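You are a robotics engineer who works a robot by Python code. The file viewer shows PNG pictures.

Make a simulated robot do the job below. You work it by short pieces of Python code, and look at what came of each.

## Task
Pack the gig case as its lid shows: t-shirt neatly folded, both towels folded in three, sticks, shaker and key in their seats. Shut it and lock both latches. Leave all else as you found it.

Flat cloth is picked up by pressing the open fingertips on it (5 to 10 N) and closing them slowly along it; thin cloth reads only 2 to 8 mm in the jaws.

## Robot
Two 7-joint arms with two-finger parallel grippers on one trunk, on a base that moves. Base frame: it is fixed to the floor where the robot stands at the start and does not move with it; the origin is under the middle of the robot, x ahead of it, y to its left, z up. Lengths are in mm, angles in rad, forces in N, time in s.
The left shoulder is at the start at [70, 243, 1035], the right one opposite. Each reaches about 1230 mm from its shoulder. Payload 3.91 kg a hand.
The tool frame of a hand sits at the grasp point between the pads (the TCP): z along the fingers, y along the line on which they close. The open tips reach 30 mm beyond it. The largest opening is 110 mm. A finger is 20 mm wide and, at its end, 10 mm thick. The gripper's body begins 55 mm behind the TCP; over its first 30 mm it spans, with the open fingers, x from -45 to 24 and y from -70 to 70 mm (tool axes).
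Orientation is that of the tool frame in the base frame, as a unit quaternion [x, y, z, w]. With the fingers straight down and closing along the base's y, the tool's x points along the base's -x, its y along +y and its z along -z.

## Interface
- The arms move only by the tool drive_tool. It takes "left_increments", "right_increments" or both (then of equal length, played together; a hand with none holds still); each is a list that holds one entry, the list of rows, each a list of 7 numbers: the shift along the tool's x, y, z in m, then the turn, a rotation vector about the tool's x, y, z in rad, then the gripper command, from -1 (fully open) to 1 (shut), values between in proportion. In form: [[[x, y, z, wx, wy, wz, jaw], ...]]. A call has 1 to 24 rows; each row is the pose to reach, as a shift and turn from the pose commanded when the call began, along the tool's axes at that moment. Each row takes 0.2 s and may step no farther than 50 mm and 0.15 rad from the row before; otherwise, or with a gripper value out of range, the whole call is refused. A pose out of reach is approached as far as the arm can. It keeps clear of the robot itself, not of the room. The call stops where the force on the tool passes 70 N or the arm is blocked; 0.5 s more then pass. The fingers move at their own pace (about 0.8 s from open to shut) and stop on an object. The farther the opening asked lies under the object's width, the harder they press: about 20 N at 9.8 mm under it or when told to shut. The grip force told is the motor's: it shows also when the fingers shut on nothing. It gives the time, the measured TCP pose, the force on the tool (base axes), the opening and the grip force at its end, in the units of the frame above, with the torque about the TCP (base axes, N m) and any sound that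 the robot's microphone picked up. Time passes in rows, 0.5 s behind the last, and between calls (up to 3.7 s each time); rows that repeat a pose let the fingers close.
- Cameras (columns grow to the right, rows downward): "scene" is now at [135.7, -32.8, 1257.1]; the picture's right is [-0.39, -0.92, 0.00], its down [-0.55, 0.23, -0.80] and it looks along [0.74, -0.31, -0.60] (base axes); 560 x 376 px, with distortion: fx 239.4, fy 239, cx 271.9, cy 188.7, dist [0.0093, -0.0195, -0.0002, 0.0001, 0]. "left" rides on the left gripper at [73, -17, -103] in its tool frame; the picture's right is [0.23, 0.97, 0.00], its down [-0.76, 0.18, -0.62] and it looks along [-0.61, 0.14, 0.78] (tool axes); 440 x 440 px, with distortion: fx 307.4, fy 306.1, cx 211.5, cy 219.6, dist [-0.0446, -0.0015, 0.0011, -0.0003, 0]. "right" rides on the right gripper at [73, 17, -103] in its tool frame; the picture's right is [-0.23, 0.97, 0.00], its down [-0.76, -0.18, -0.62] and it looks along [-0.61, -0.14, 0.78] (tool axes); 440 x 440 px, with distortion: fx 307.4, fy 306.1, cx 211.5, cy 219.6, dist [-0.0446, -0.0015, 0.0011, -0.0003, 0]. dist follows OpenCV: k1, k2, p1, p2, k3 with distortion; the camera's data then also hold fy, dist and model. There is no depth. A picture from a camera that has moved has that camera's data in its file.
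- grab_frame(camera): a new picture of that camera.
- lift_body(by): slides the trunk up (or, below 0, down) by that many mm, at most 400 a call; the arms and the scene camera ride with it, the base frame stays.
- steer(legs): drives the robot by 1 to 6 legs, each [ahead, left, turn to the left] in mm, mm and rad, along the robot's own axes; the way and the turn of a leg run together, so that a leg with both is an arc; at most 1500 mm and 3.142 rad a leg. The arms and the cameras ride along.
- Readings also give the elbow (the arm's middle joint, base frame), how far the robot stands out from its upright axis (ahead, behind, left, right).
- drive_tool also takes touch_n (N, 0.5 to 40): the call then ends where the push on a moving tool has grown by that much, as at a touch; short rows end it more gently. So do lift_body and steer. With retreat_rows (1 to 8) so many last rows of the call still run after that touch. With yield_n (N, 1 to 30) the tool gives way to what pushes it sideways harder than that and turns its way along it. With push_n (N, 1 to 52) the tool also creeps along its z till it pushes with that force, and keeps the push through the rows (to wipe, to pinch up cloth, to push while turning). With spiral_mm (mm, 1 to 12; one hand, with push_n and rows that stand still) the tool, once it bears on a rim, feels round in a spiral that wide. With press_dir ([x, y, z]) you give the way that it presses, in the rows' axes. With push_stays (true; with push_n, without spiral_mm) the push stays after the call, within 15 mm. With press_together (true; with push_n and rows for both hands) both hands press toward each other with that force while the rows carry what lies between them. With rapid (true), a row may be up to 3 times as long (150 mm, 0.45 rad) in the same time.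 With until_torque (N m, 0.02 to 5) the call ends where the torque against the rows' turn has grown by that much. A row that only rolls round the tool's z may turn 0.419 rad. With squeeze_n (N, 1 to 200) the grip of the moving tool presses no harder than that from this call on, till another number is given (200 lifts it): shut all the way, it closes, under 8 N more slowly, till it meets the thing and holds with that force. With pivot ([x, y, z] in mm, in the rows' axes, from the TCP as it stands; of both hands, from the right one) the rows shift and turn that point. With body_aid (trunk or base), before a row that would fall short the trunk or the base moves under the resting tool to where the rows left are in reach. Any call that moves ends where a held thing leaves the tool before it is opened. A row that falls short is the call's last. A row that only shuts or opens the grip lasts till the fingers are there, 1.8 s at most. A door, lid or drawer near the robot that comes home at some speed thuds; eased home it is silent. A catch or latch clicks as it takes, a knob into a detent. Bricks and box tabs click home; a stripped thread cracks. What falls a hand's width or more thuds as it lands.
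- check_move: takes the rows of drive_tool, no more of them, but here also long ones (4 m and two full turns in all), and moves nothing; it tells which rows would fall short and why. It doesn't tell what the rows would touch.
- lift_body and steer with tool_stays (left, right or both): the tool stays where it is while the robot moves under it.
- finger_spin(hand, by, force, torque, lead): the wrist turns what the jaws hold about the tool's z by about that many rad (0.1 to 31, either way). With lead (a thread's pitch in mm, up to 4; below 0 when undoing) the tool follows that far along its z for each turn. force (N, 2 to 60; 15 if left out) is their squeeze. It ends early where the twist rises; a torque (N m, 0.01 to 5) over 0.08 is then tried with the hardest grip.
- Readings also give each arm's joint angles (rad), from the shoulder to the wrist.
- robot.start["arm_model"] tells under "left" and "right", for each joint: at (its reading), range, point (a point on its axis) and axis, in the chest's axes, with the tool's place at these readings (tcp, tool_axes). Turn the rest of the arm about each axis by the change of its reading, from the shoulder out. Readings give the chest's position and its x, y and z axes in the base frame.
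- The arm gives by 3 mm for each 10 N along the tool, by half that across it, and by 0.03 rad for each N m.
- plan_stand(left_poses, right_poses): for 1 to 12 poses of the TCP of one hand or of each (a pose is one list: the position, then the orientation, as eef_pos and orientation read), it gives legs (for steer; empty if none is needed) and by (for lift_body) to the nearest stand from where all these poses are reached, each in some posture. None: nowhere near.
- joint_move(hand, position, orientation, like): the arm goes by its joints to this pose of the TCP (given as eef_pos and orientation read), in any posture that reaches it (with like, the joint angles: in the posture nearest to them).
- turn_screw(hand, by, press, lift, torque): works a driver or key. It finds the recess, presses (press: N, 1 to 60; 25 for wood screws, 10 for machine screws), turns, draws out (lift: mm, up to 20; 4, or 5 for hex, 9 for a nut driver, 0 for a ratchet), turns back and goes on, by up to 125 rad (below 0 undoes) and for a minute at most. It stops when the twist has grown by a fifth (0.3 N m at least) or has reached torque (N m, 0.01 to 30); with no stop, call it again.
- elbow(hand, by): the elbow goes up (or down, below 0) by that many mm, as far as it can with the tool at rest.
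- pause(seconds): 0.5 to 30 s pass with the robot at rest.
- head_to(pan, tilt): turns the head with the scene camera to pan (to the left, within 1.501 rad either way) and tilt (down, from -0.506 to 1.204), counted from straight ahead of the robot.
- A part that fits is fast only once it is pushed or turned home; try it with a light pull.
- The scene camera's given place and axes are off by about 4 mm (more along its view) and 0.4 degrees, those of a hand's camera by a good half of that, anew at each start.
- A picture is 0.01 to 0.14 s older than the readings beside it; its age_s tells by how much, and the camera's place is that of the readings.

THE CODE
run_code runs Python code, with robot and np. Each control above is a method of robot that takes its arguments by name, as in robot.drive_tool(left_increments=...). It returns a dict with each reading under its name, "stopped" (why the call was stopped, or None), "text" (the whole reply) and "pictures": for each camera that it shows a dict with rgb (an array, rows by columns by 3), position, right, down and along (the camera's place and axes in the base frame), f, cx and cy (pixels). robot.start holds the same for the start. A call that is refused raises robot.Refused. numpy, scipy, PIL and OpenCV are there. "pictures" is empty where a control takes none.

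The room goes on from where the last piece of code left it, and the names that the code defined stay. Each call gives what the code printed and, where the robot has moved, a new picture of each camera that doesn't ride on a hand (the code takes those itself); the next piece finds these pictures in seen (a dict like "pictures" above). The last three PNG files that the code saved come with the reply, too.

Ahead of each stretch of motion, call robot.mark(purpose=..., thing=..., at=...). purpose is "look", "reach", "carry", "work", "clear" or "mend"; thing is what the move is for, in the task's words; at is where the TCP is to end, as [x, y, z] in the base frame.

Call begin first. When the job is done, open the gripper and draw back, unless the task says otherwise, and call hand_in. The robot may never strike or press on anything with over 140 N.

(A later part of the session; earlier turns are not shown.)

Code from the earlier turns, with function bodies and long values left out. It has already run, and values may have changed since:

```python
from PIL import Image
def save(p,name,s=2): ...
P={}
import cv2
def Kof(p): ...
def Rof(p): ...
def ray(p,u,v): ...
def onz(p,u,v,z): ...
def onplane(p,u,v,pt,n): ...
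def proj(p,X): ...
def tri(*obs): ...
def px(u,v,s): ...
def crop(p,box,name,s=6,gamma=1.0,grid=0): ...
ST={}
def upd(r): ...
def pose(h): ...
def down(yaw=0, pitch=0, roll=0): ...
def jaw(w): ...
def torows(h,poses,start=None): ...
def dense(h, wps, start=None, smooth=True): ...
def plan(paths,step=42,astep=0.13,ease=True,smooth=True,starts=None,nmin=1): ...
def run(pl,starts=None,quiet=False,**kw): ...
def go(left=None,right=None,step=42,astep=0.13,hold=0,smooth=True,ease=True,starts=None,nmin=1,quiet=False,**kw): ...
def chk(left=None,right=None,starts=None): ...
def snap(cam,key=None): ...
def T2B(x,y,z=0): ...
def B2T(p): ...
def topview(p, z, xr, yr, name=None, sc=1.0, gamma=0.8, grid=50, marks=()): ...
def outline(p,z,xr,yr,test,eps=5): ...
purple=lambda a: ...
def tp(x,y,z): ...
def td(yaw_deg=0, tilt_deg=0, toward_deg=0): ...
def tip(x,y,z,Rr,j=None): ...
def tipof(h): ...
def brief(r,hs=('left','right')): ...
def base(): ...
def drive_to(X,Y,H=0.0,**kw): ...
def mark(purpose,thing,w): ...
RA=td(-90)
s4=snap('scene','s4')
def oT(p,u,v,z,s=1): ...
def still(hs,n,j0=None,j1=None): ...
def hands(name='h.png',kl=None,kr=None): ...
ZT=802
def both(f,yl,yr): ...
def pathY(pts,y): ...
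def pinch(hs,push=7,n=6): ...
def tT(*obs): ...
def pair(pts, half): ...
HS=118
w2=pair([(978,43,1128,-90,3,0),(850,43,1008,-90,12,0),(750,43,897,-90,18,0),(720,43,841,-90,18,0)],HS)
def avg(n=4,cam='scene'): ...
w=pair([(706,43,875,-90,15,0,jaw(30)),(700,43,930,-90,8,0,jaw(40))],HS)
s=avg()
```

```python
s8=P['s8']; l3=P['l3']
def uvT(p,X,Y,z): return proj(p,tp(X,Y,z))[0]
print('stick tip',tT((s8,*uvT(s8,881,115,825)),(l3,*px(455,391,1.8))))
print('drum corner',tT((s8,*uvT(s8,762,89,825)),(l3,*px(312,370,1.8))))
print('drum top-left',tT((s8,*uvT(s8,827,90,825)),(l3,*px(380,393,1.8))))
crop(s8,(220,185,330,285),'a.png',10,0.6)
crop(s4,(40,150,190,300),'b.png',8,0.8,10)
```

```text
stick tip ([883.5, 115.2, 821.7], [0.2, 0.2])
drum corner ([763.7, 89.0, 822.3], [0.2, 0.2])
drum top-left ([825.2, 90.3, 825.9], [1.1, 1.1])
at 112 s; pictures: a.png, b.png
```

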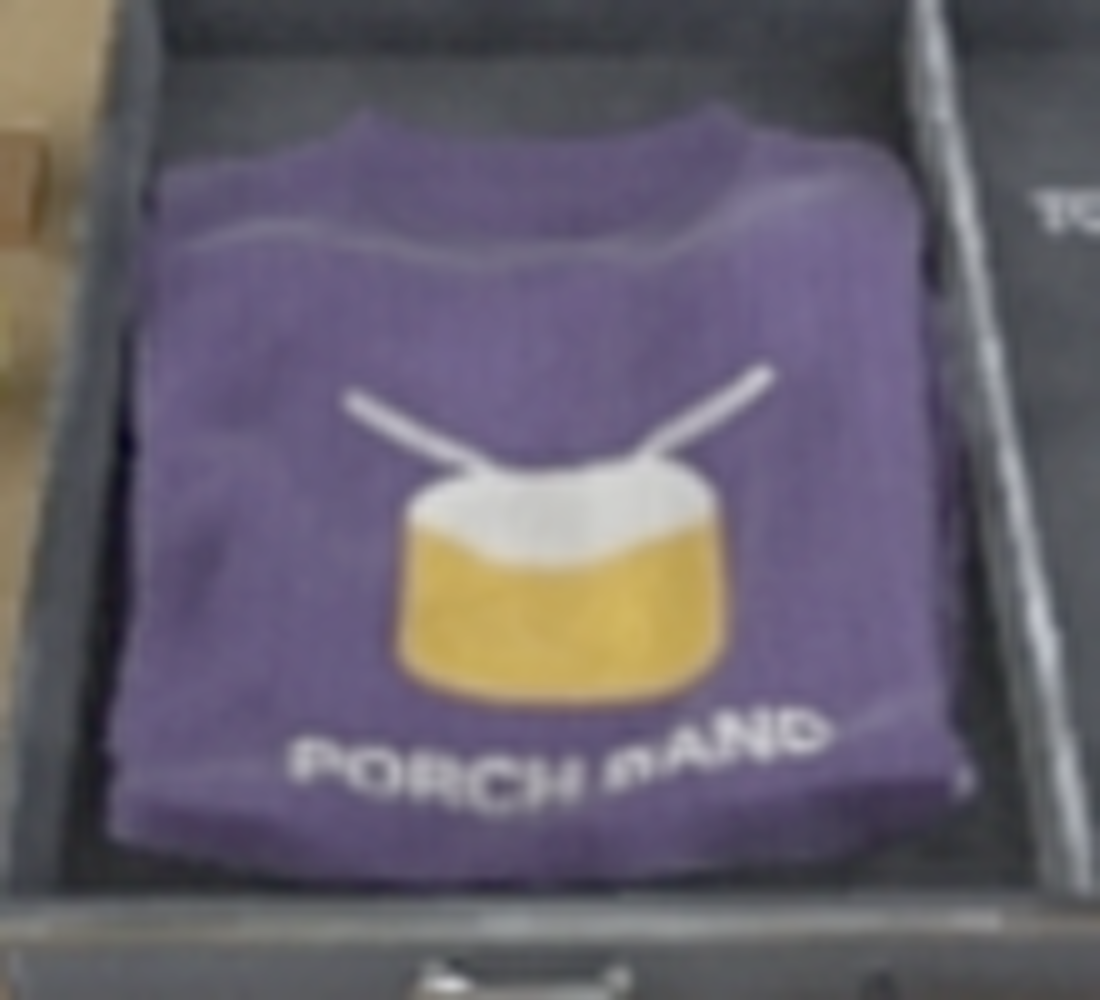

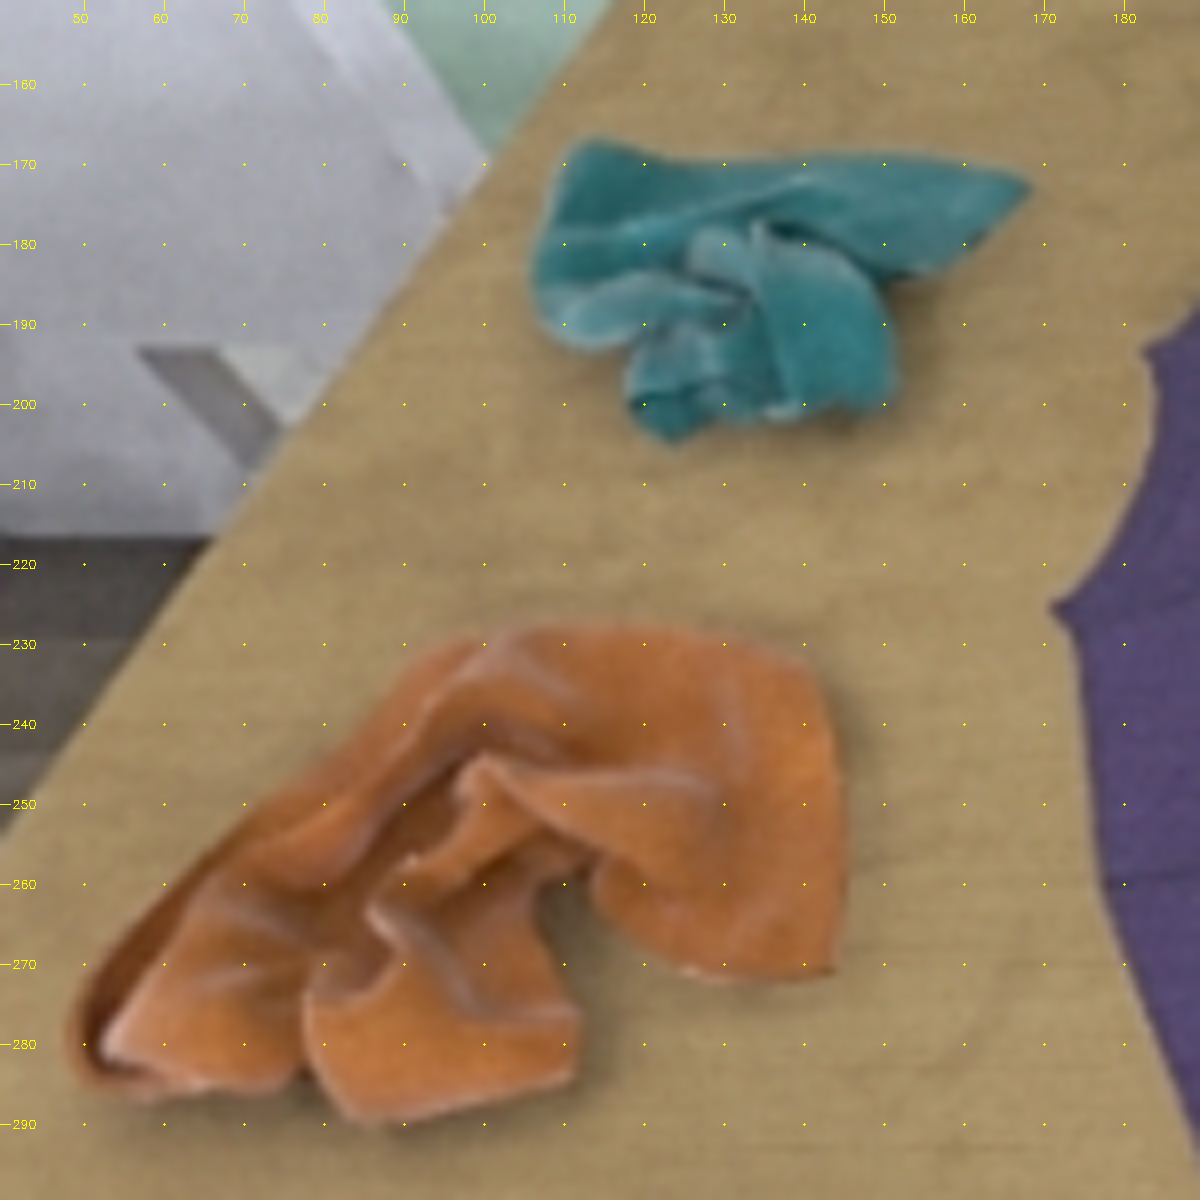

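```python
mark('reach','teal towel',tip(1150,1200,ZT+150,RA))
drive_to(300,1020,0); brief(ST)
s9=avg(); P['s9']=s9; save(s9,'s.png',3)
```

```text
base [311.863, 994.393, -0.016] chest z 1397.9 stopped None
t=117.6 stopped=None
 left tipT [ 872.4 1227.3 1060.3] zdir [(0.0), (-0.0), (-1.0)] xdir [(-0.16), (0.99), (-0.0)] F_T [0.  0.1 0. ] Tq [-0.01, -0.01, 0.01] w 48.6 g 0.1 elbowT [ 670. 1690. 1313.] j [1.25, 1.079, -1.473, 2.313, 1.326, -1.531, -0.161]
 right tipT [ 886.4  746.4 1059.1] zdir [(0.0), (0.0), (-1.0)] xdir [(-0.16), (0.99), (0.0)] F_T [-0.1 -0.4  0.1] Tq [0.05, 0.0, 0.01] w 48.2 g 0.0 elbowT [ 663.  296. 1328.] j [1.326, 1.047, -1.548, 2.262, -1.796, 1.497, -0.527]
at 118 s; pictures: scene, s.png
```

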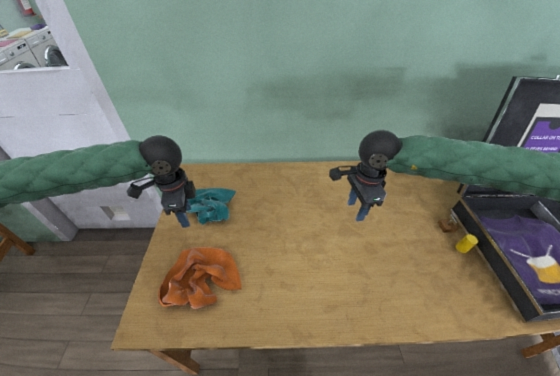

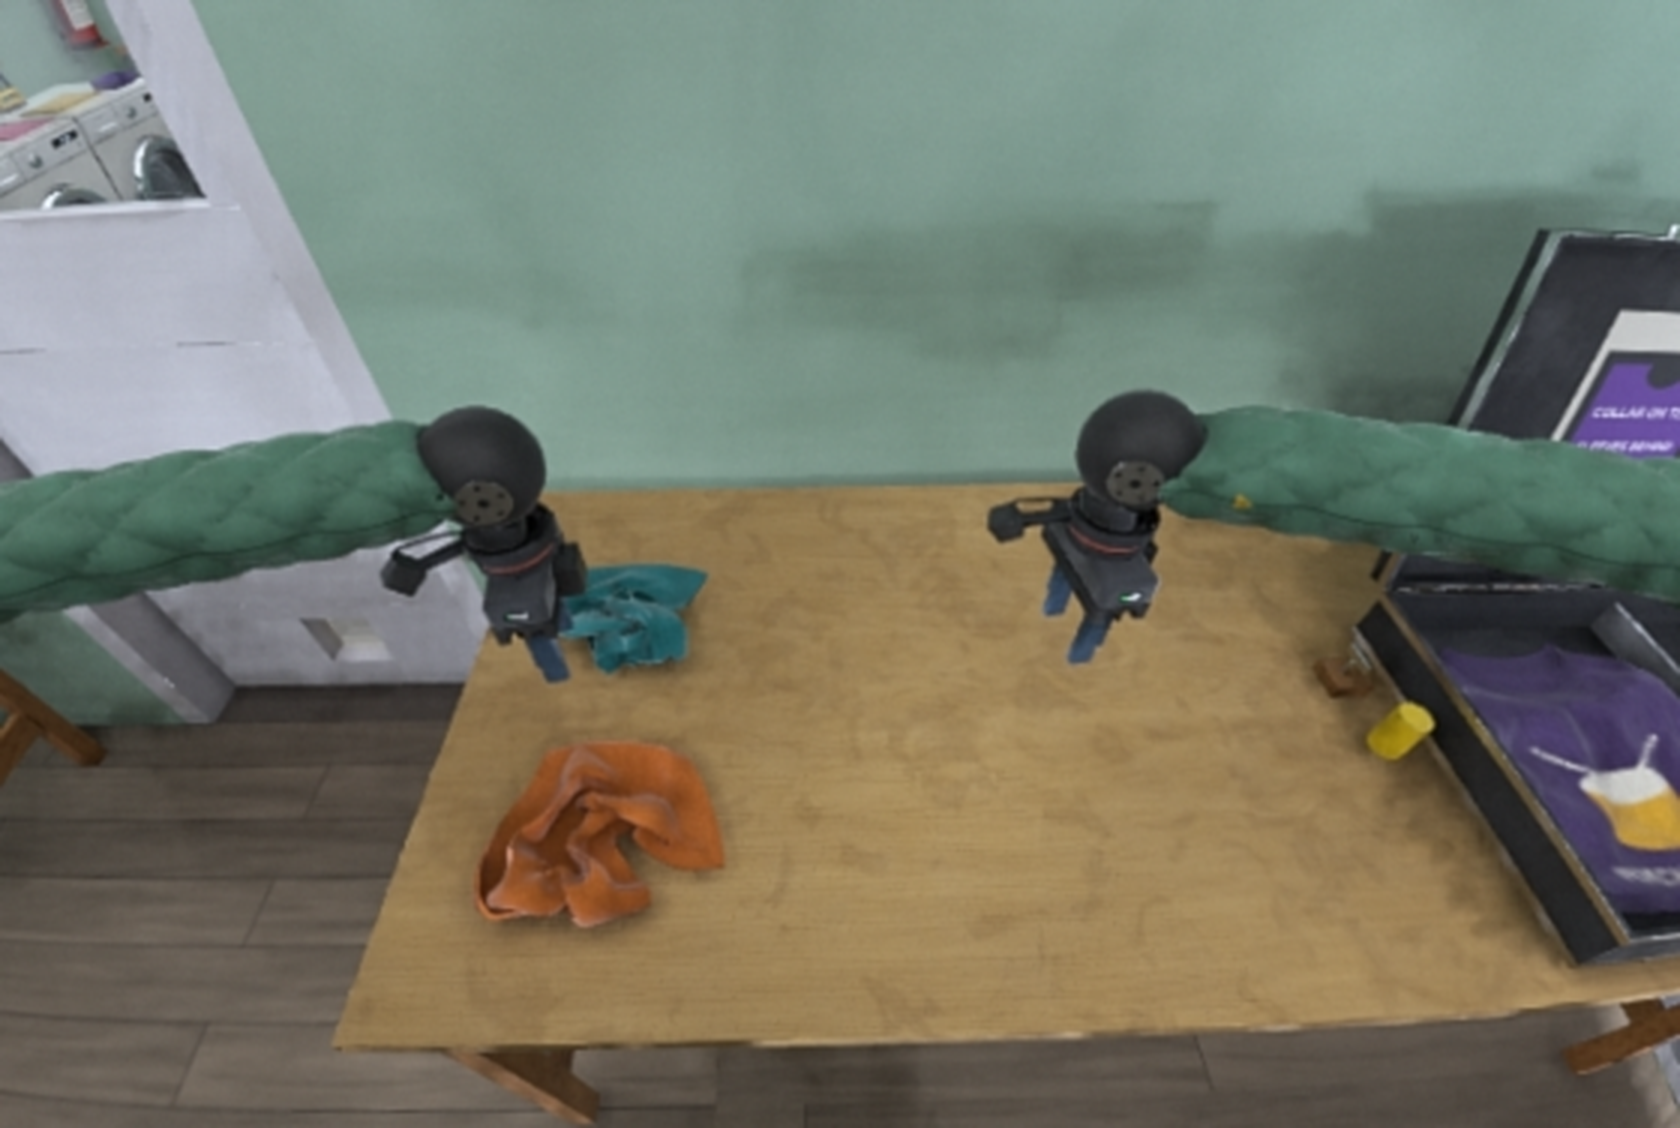

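```python
P['l4']=avg(2,'left'); crop(P['l4'],(0,0,440,300),'a.png',3,1.0)
go(left=[tip(1130,1235,985,td(-45),jaw(100))])
P['l5']=avg(2,'left'); crop(P['l5'],(0,0,440,300),'b.png',3,1.0)
P['s10']=avg()
```

```text
t=120.3 stopped=None
 left tipT [1130.9 1235.4  985.1] zdir [(0.0), (-0.0), (-1.0)] xdir [(-0.7), (0.71), (-0.0)] F_T [ 0.1 -0.   0. ] Tq [0.0, 0.01, 0.0] w 100.4 g 0.0 elbowT [ 772. 1594. 1268.] j [1.222, 0.806, -1.428, 1.665, 1.316, -1.473, 0.082]
 left joints allow a turn about the tool's z of: [2.967, -2.967]
at 120 s; pictures: scene, a.png, b.png
```

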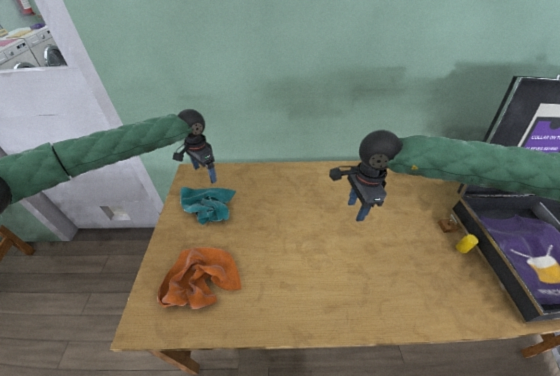

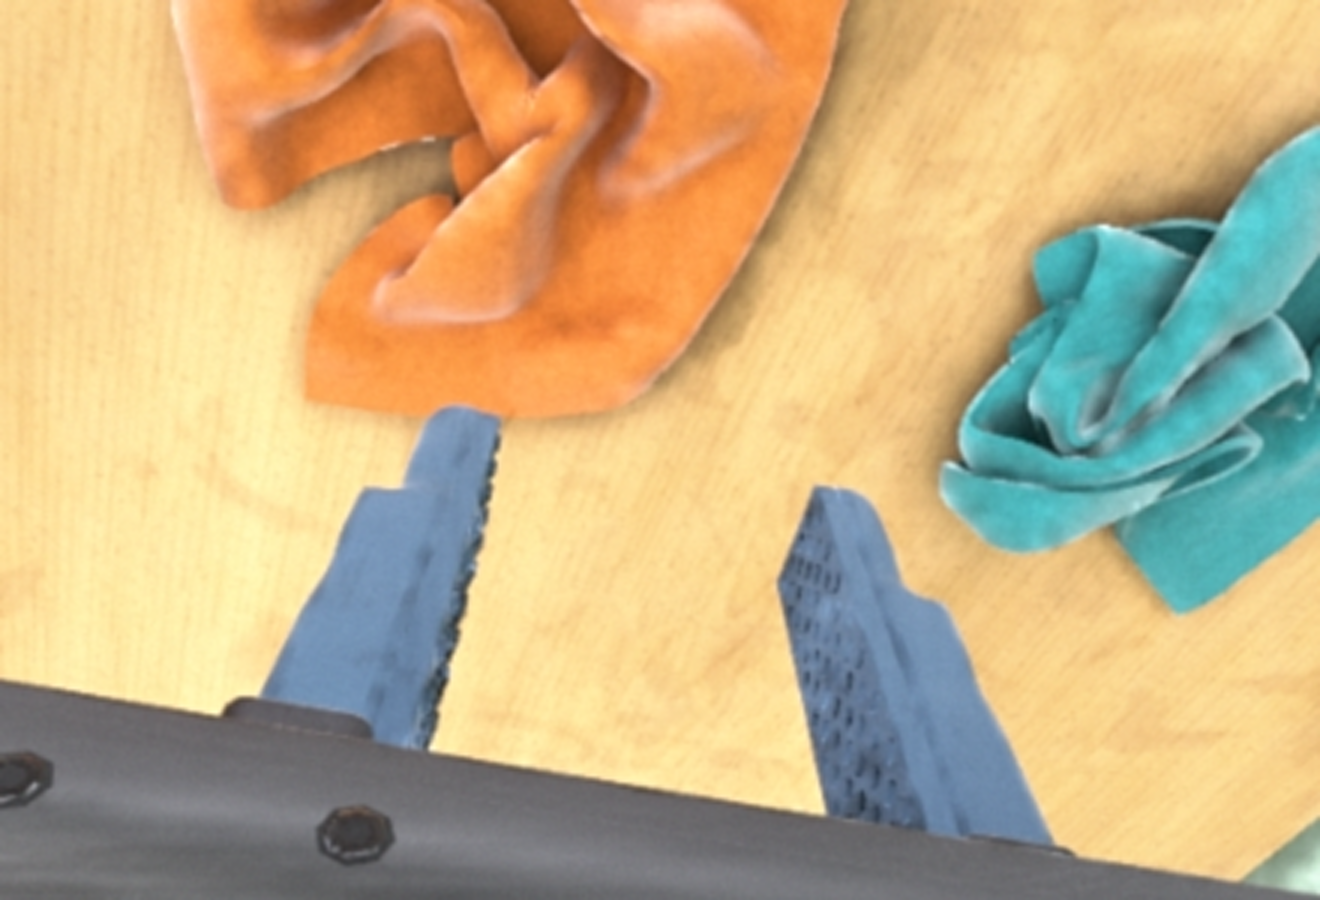

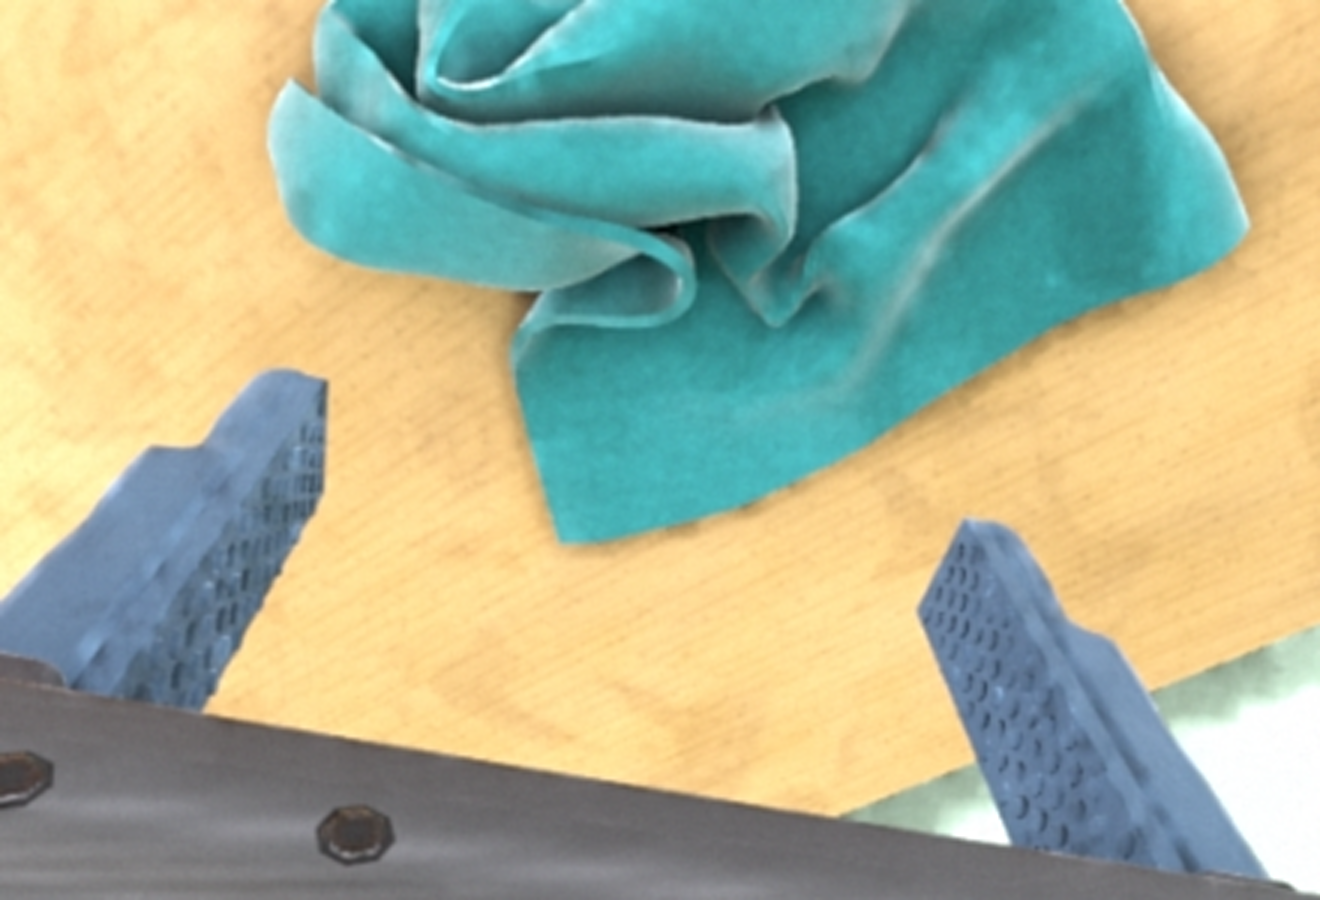

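```python
l4,l5,s10=P['l4'],P['l5'],P['s10']
crop(s10,(170,178,246,232),'a.png',14,0.9,10)
print('A',tT((l4,*px(1181,612,3)),(l5,*px(562,543,3))),oT(l5,562,543,805,3))
for z in (805,820,835,850): print('B',z,oT(l5,1248,228,z,3),proj(s10,onz(l5,*px(1248,228,3),z)),proj(s4,onz(l5,*px(1248,228,3),z)))
topview(l5,812,(1000,1300),(1080,1450),'b.png',3,1.0);
```

```text
A ([1210.7, 1150.8, 810.0], [0.2, 0.2]) [1213.  1148.5  805. ]
B 805 [1231.  1405.1  805. ] [[179.3 188.8]] [[110.3 169.8]]
B 820 [1223.2 1398.9  820. ] [[179.3 187.7]] [[109.2 168.4]]
B 835 [1215.3 1392.8  835. ] [[179.4 186.7]] [[108.1 167. ]]
B 850 [1207.4 1386.6  850. ] [[179.4 185.6]] [[106.9 165.5]]
at 120 s; pictures: a.png, b.png
```

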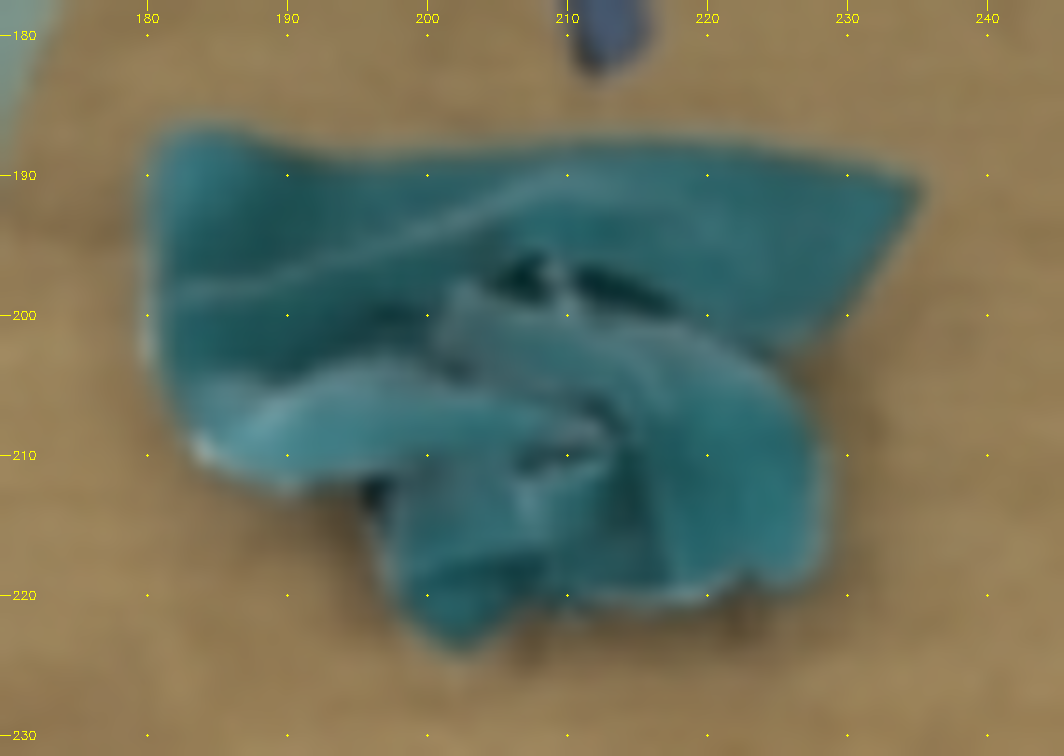

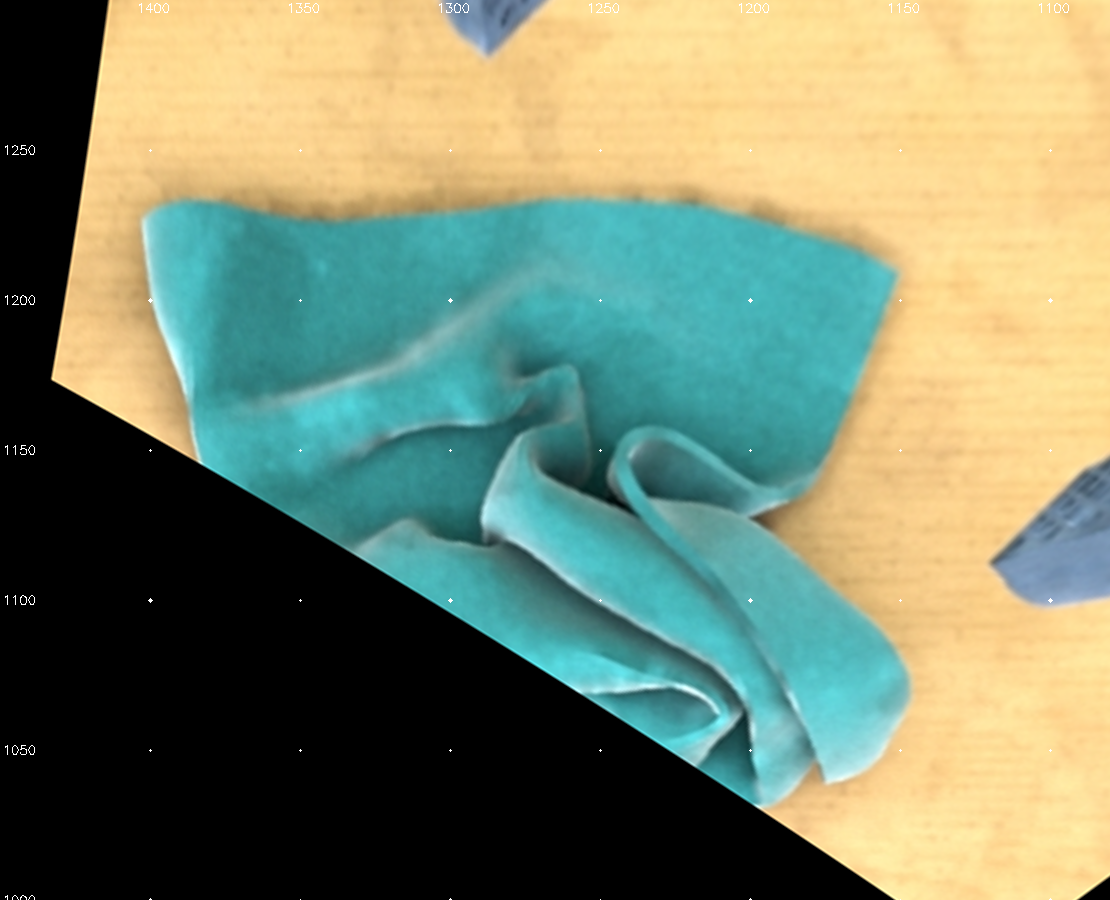

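```python
Rk=td(-21)
w=[tip(1190,1192,880,td(-25),jaw(50)),tip(1202,1185,830,Rk,jaw(44))]
mark('reach','teal towel',tip(1202,1185,804,Rk))
go(left=w,step=30)
l=avg(2,'left'); crop(l,(0,0,440,300),'a.png',3,1.0); topview(l,806,(1100,1280),(1100,1300),'b.png',4,1.0,grid=20,marks=[(1202,1185)]);
```

```text
t=122.1 stopped=None
 left tipT [1202.4 1185.8  829.7] zdir [(0.0), (0.01), (-1.0)] xdir [(-0.94), (0.35), (0.0)] F_T [ 0.1 -0.  -0.2] Tq [0.0, 0.0, 0.01] w 45.7 g 0.0 elbowT [ 817. 1491. 1191.] j [1.105, 0.574, -1.454, 1.293, 1.218, -1.326, 0.396]
 left joints allow a turn about the tool's z of: [3.316, -3.491]
at 122 s; pictures: scene, a.png, b.png
```

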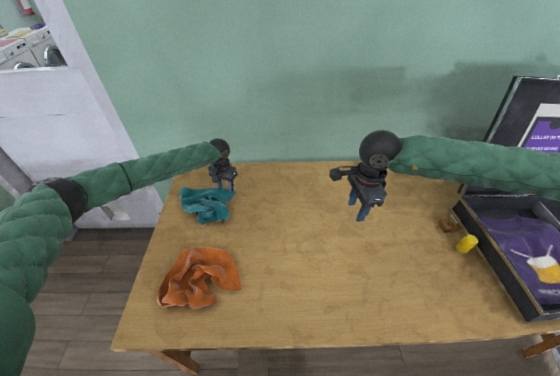

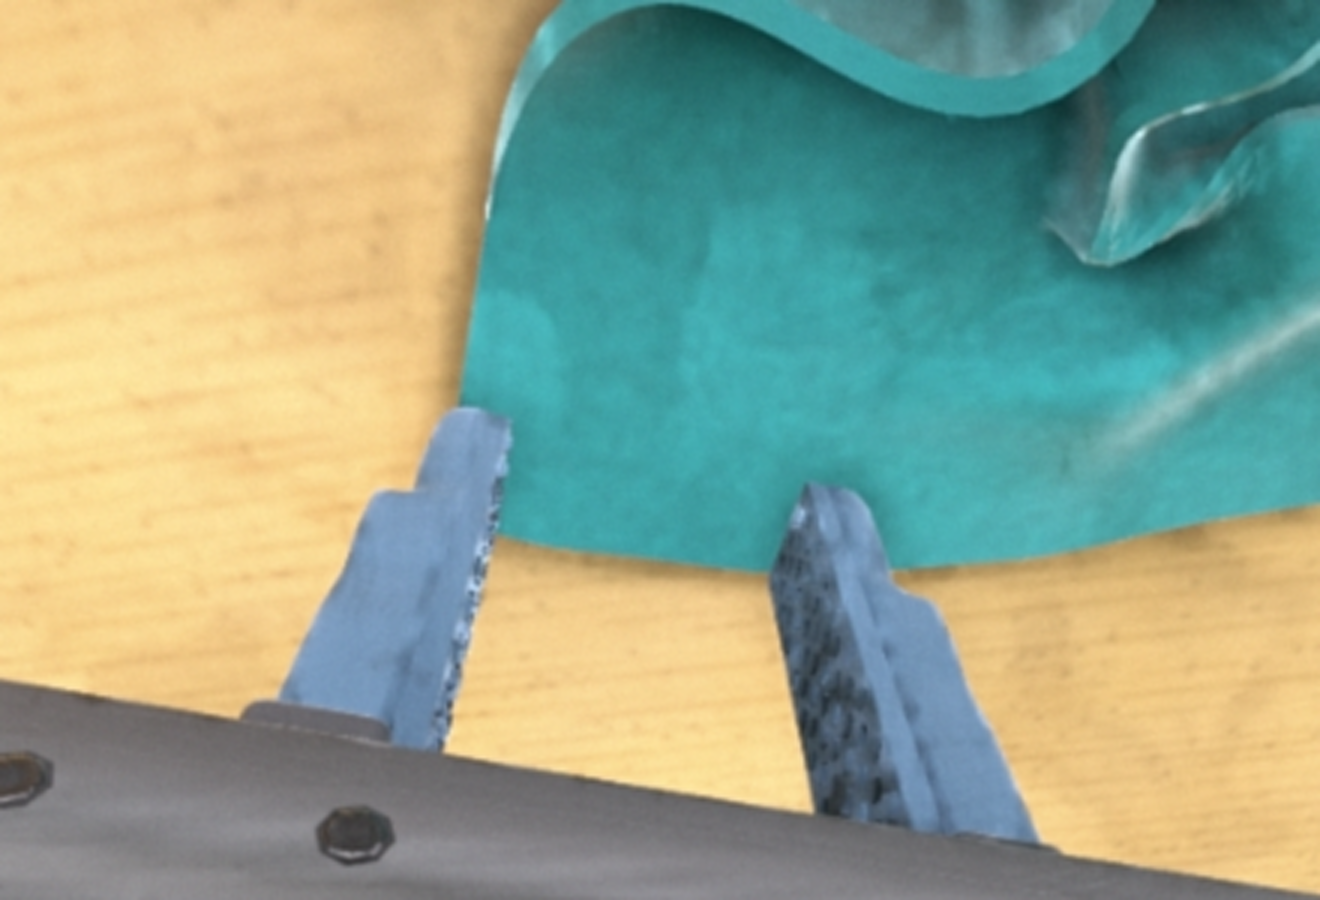

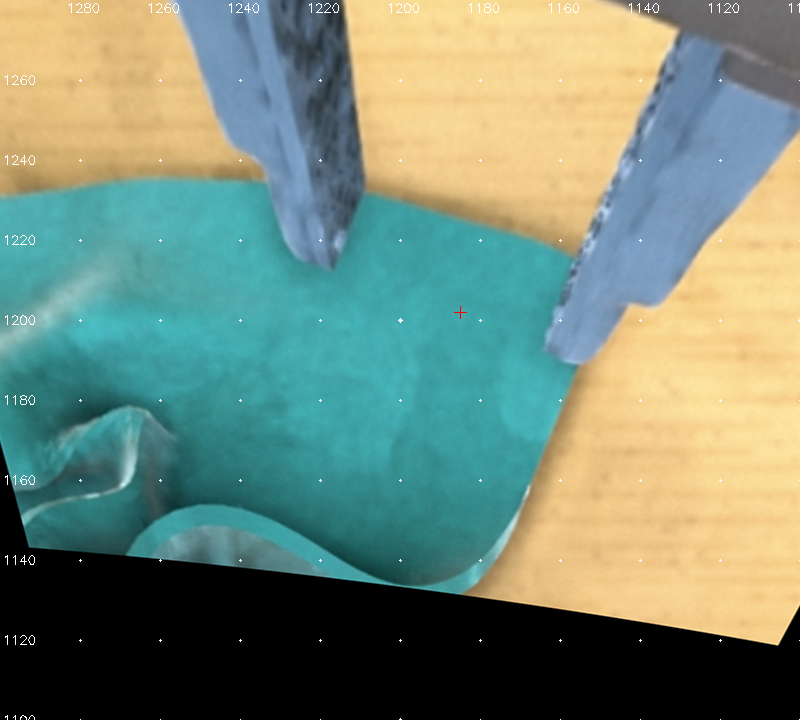

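```python
go(left=[tip(1202,1184,809,Rk)],step=12,quiet=True)
mark('work','teal towel',tip(950,930,1350,Rk))
pinch(('left',),8,5)
l=snap('left'); crop(l,(0,0,440,300),'a.png',2,1.0)
```

```text
t=124.9 stopped=None
 left tipT [1201.8 1184.1  803.6] zdir [(0.0), (0.0), (-1.0)] xdir [(-0.93), (0.36), (0.0)] F_T [-1.6  1.   7.8] Tq [0.02, 0.05, 0.02] w 43.6 g 0.1 elbowT [ 816. 1481. 1178.] j [1.077, 0.555, -1.452, 1.25, 1.21, -1.299, 0.368]
 left joints allow a turn about the tool's z of: [3.316, -2.793]
t=127.9 stopped=None
 left tipT [1202.5 1183.9  803.6] zdir [(-0.0), (-0.01), (-1.0)] xdir [(-0.93), (0.36), (-0.0)] F_T [0.8 0.9 7.6] Tq [0.03, -0.01, 0.01] w 4.7 g 20.5 elbowT [ 816. 1481. 1177.] j [1.075, 0.555, -1.449, 1.248, 1.213, -1.299, 0.363]
 left joints allow a turn about the tool's z of: [3.316, -2.793]
at 128 s; pictures: scene, a.png
```

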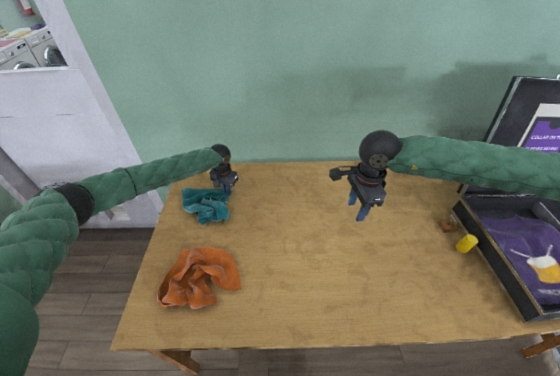

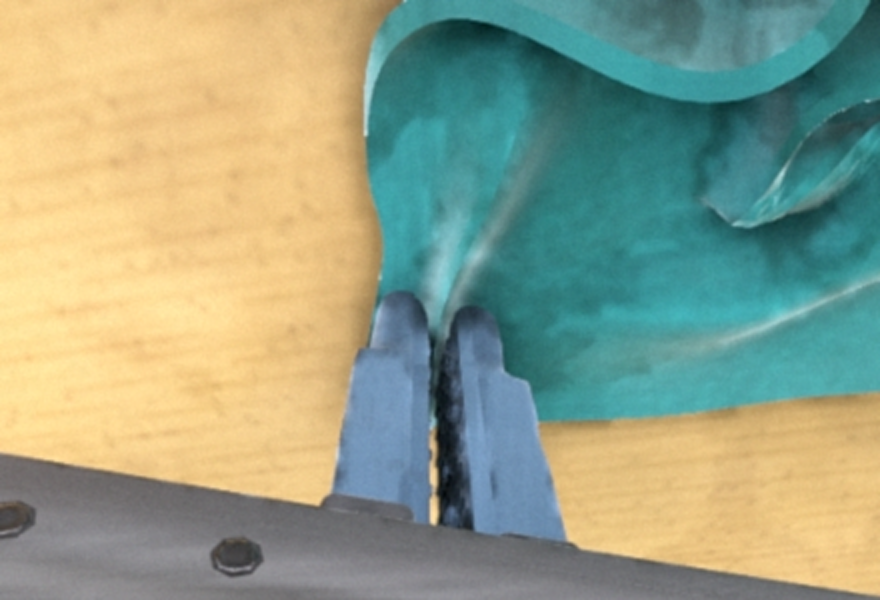

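```python
w=[tip(1185,1185,900,Rk),tip(1110,1170,1180,td(-35)),tip(980,1020,1345,td(-60))]
chk(left=w); go(left=w,step=32)
s=avg(); P['s11']=s; save(s,'s.png',3); hands();
```

```text
every row is in reach
t=132.9 stopped=None
 left tipT [ 978.9 1018.8 1340.3] zdir [(0.0), (0.0), (-1.0)] xdir [(-0.5), (0.86), (0.0)] F_T [ 0.2  0.1 -0.7] Tq [-0.02, 0.01, 0.09] w 4.7 g 19.5 elbowT [ 854. 1500. 1476.] j [1.719, 0.595, -1.414, 1.967, 1.77, -1.744, 0.374]
 left joints allow a turn about the tool's z of: [3.316, -2.618]
at 135 s; pictures: scene, s.png, h.png
```

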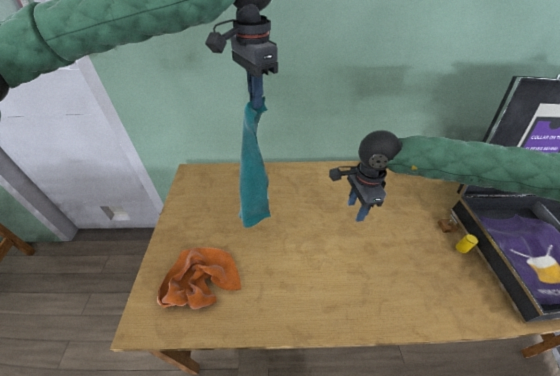

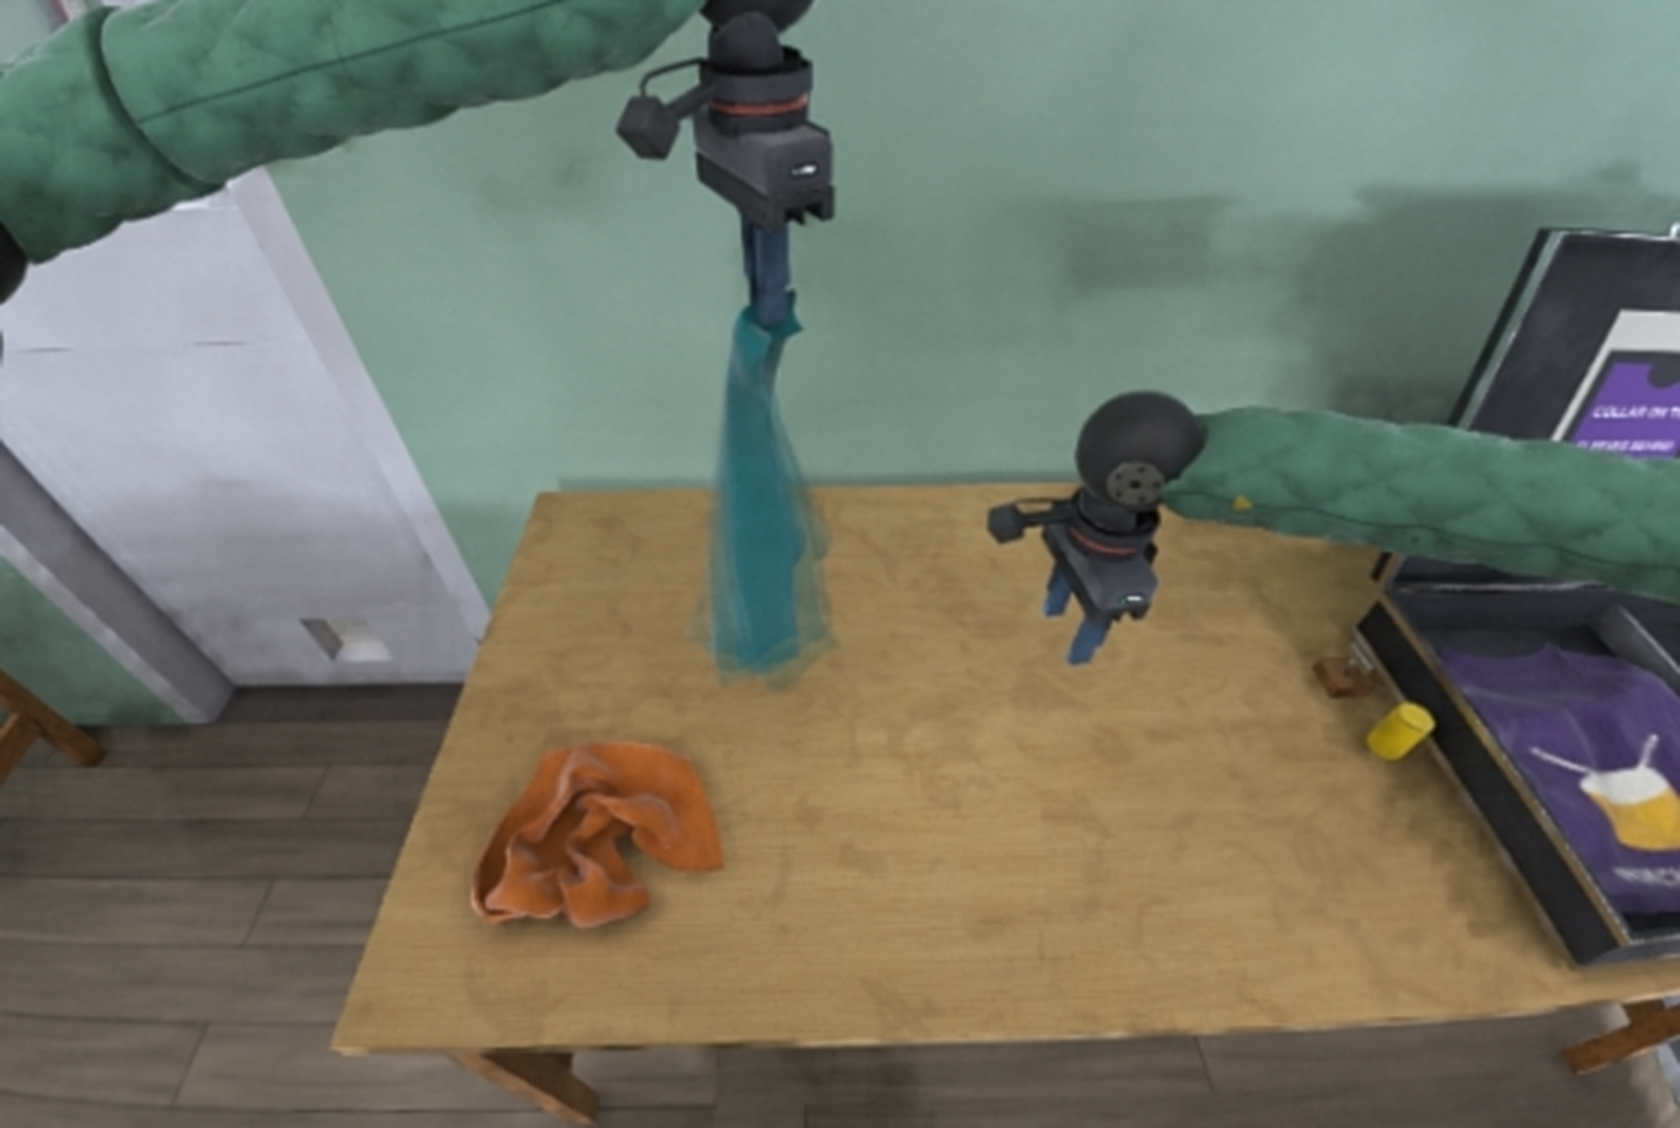

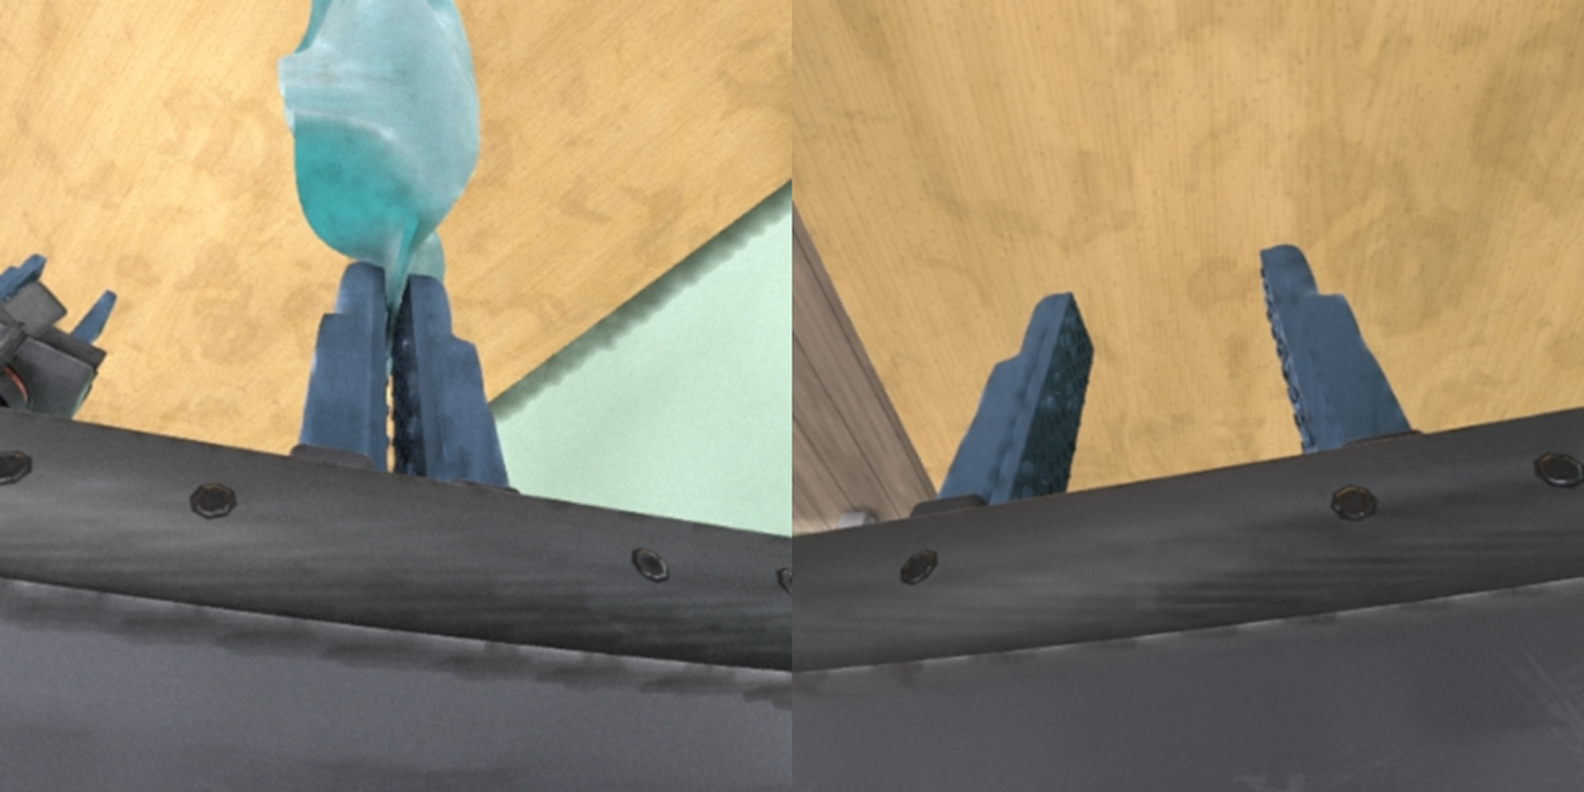

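```python
a=snap('scene'); b=snap('scene')
im=np.hstack([a['rgb'][85:240,215:300],b['rgb'][85:240,215:300]]).astype(float); im=(255*(im/255)**0.7).astype(np.uint8)
Image.fromarray(cv2.resize(im,None,fx=7,fy=7,interpolation=cv2.INTER_CUBIC)).save('a.png')
crop(snap('left'),(100,0,340,200),'b.png',3)
```

```text
at 140 s; pictures: a.png, b.png
```

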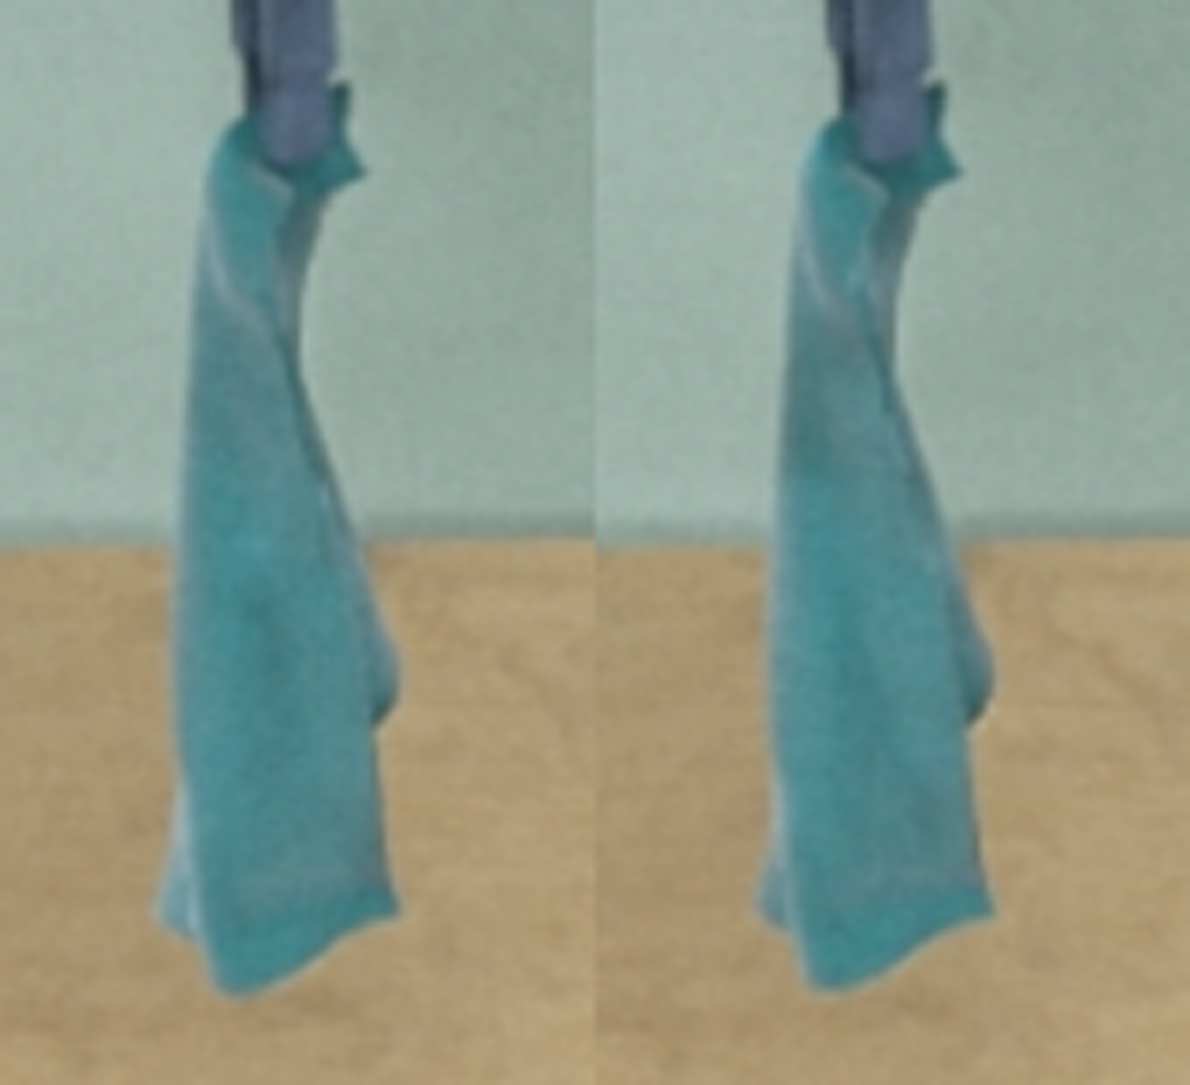

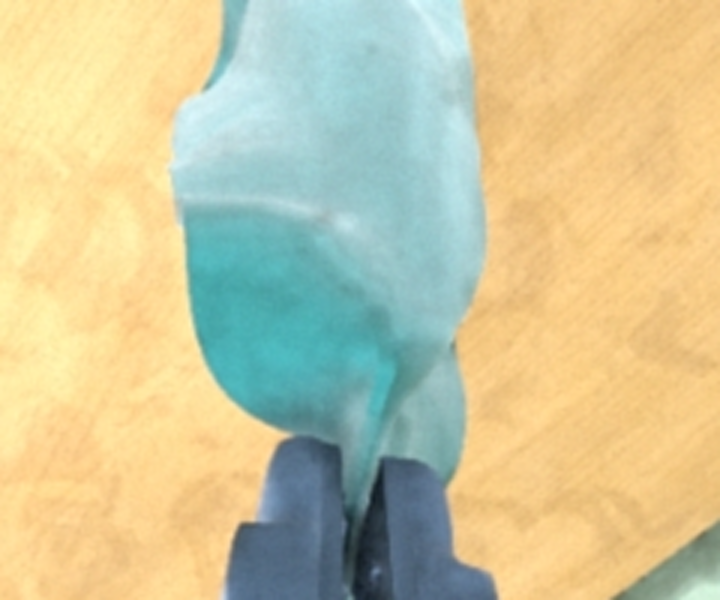

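```python
RH=td(-90,85,90)
w=[tip(990,800,1130,RH,jaw(60))]
chk(right=w)
mark('reach','teal towel',tip(1000,970,1090,RH))
go(right=w,step=35)
r_=snap('right','r5'); crop(r_,(0,0,440,300),'a.png',3,0.9,20)
s=snap('scene','s12'); crop(s,(215,85,320,240),'b.png',7,0.7,10)
```

```text
every row is in reach
t=143.6 stopped=None
 right tipT [ 990.8  802.  1129.4] zdir [(0.0), (1.0), (-0.09)] xdir [(0.0), (0.09), (1.0)] F_T [-0.1  0.8  0.6] Tq [-0.04, -0.08, 0.0] w 60.5 g 0.1 elbowT [ 583.  285. 1215.] j [0.792, 1.08, -1.066, 1.89, -0.435, 0.848, -1.609]
 right joints allow a turn about the tool's z of: [5.411, -1.92]
at 144 s; pictures: scene, a.png, b.png
```

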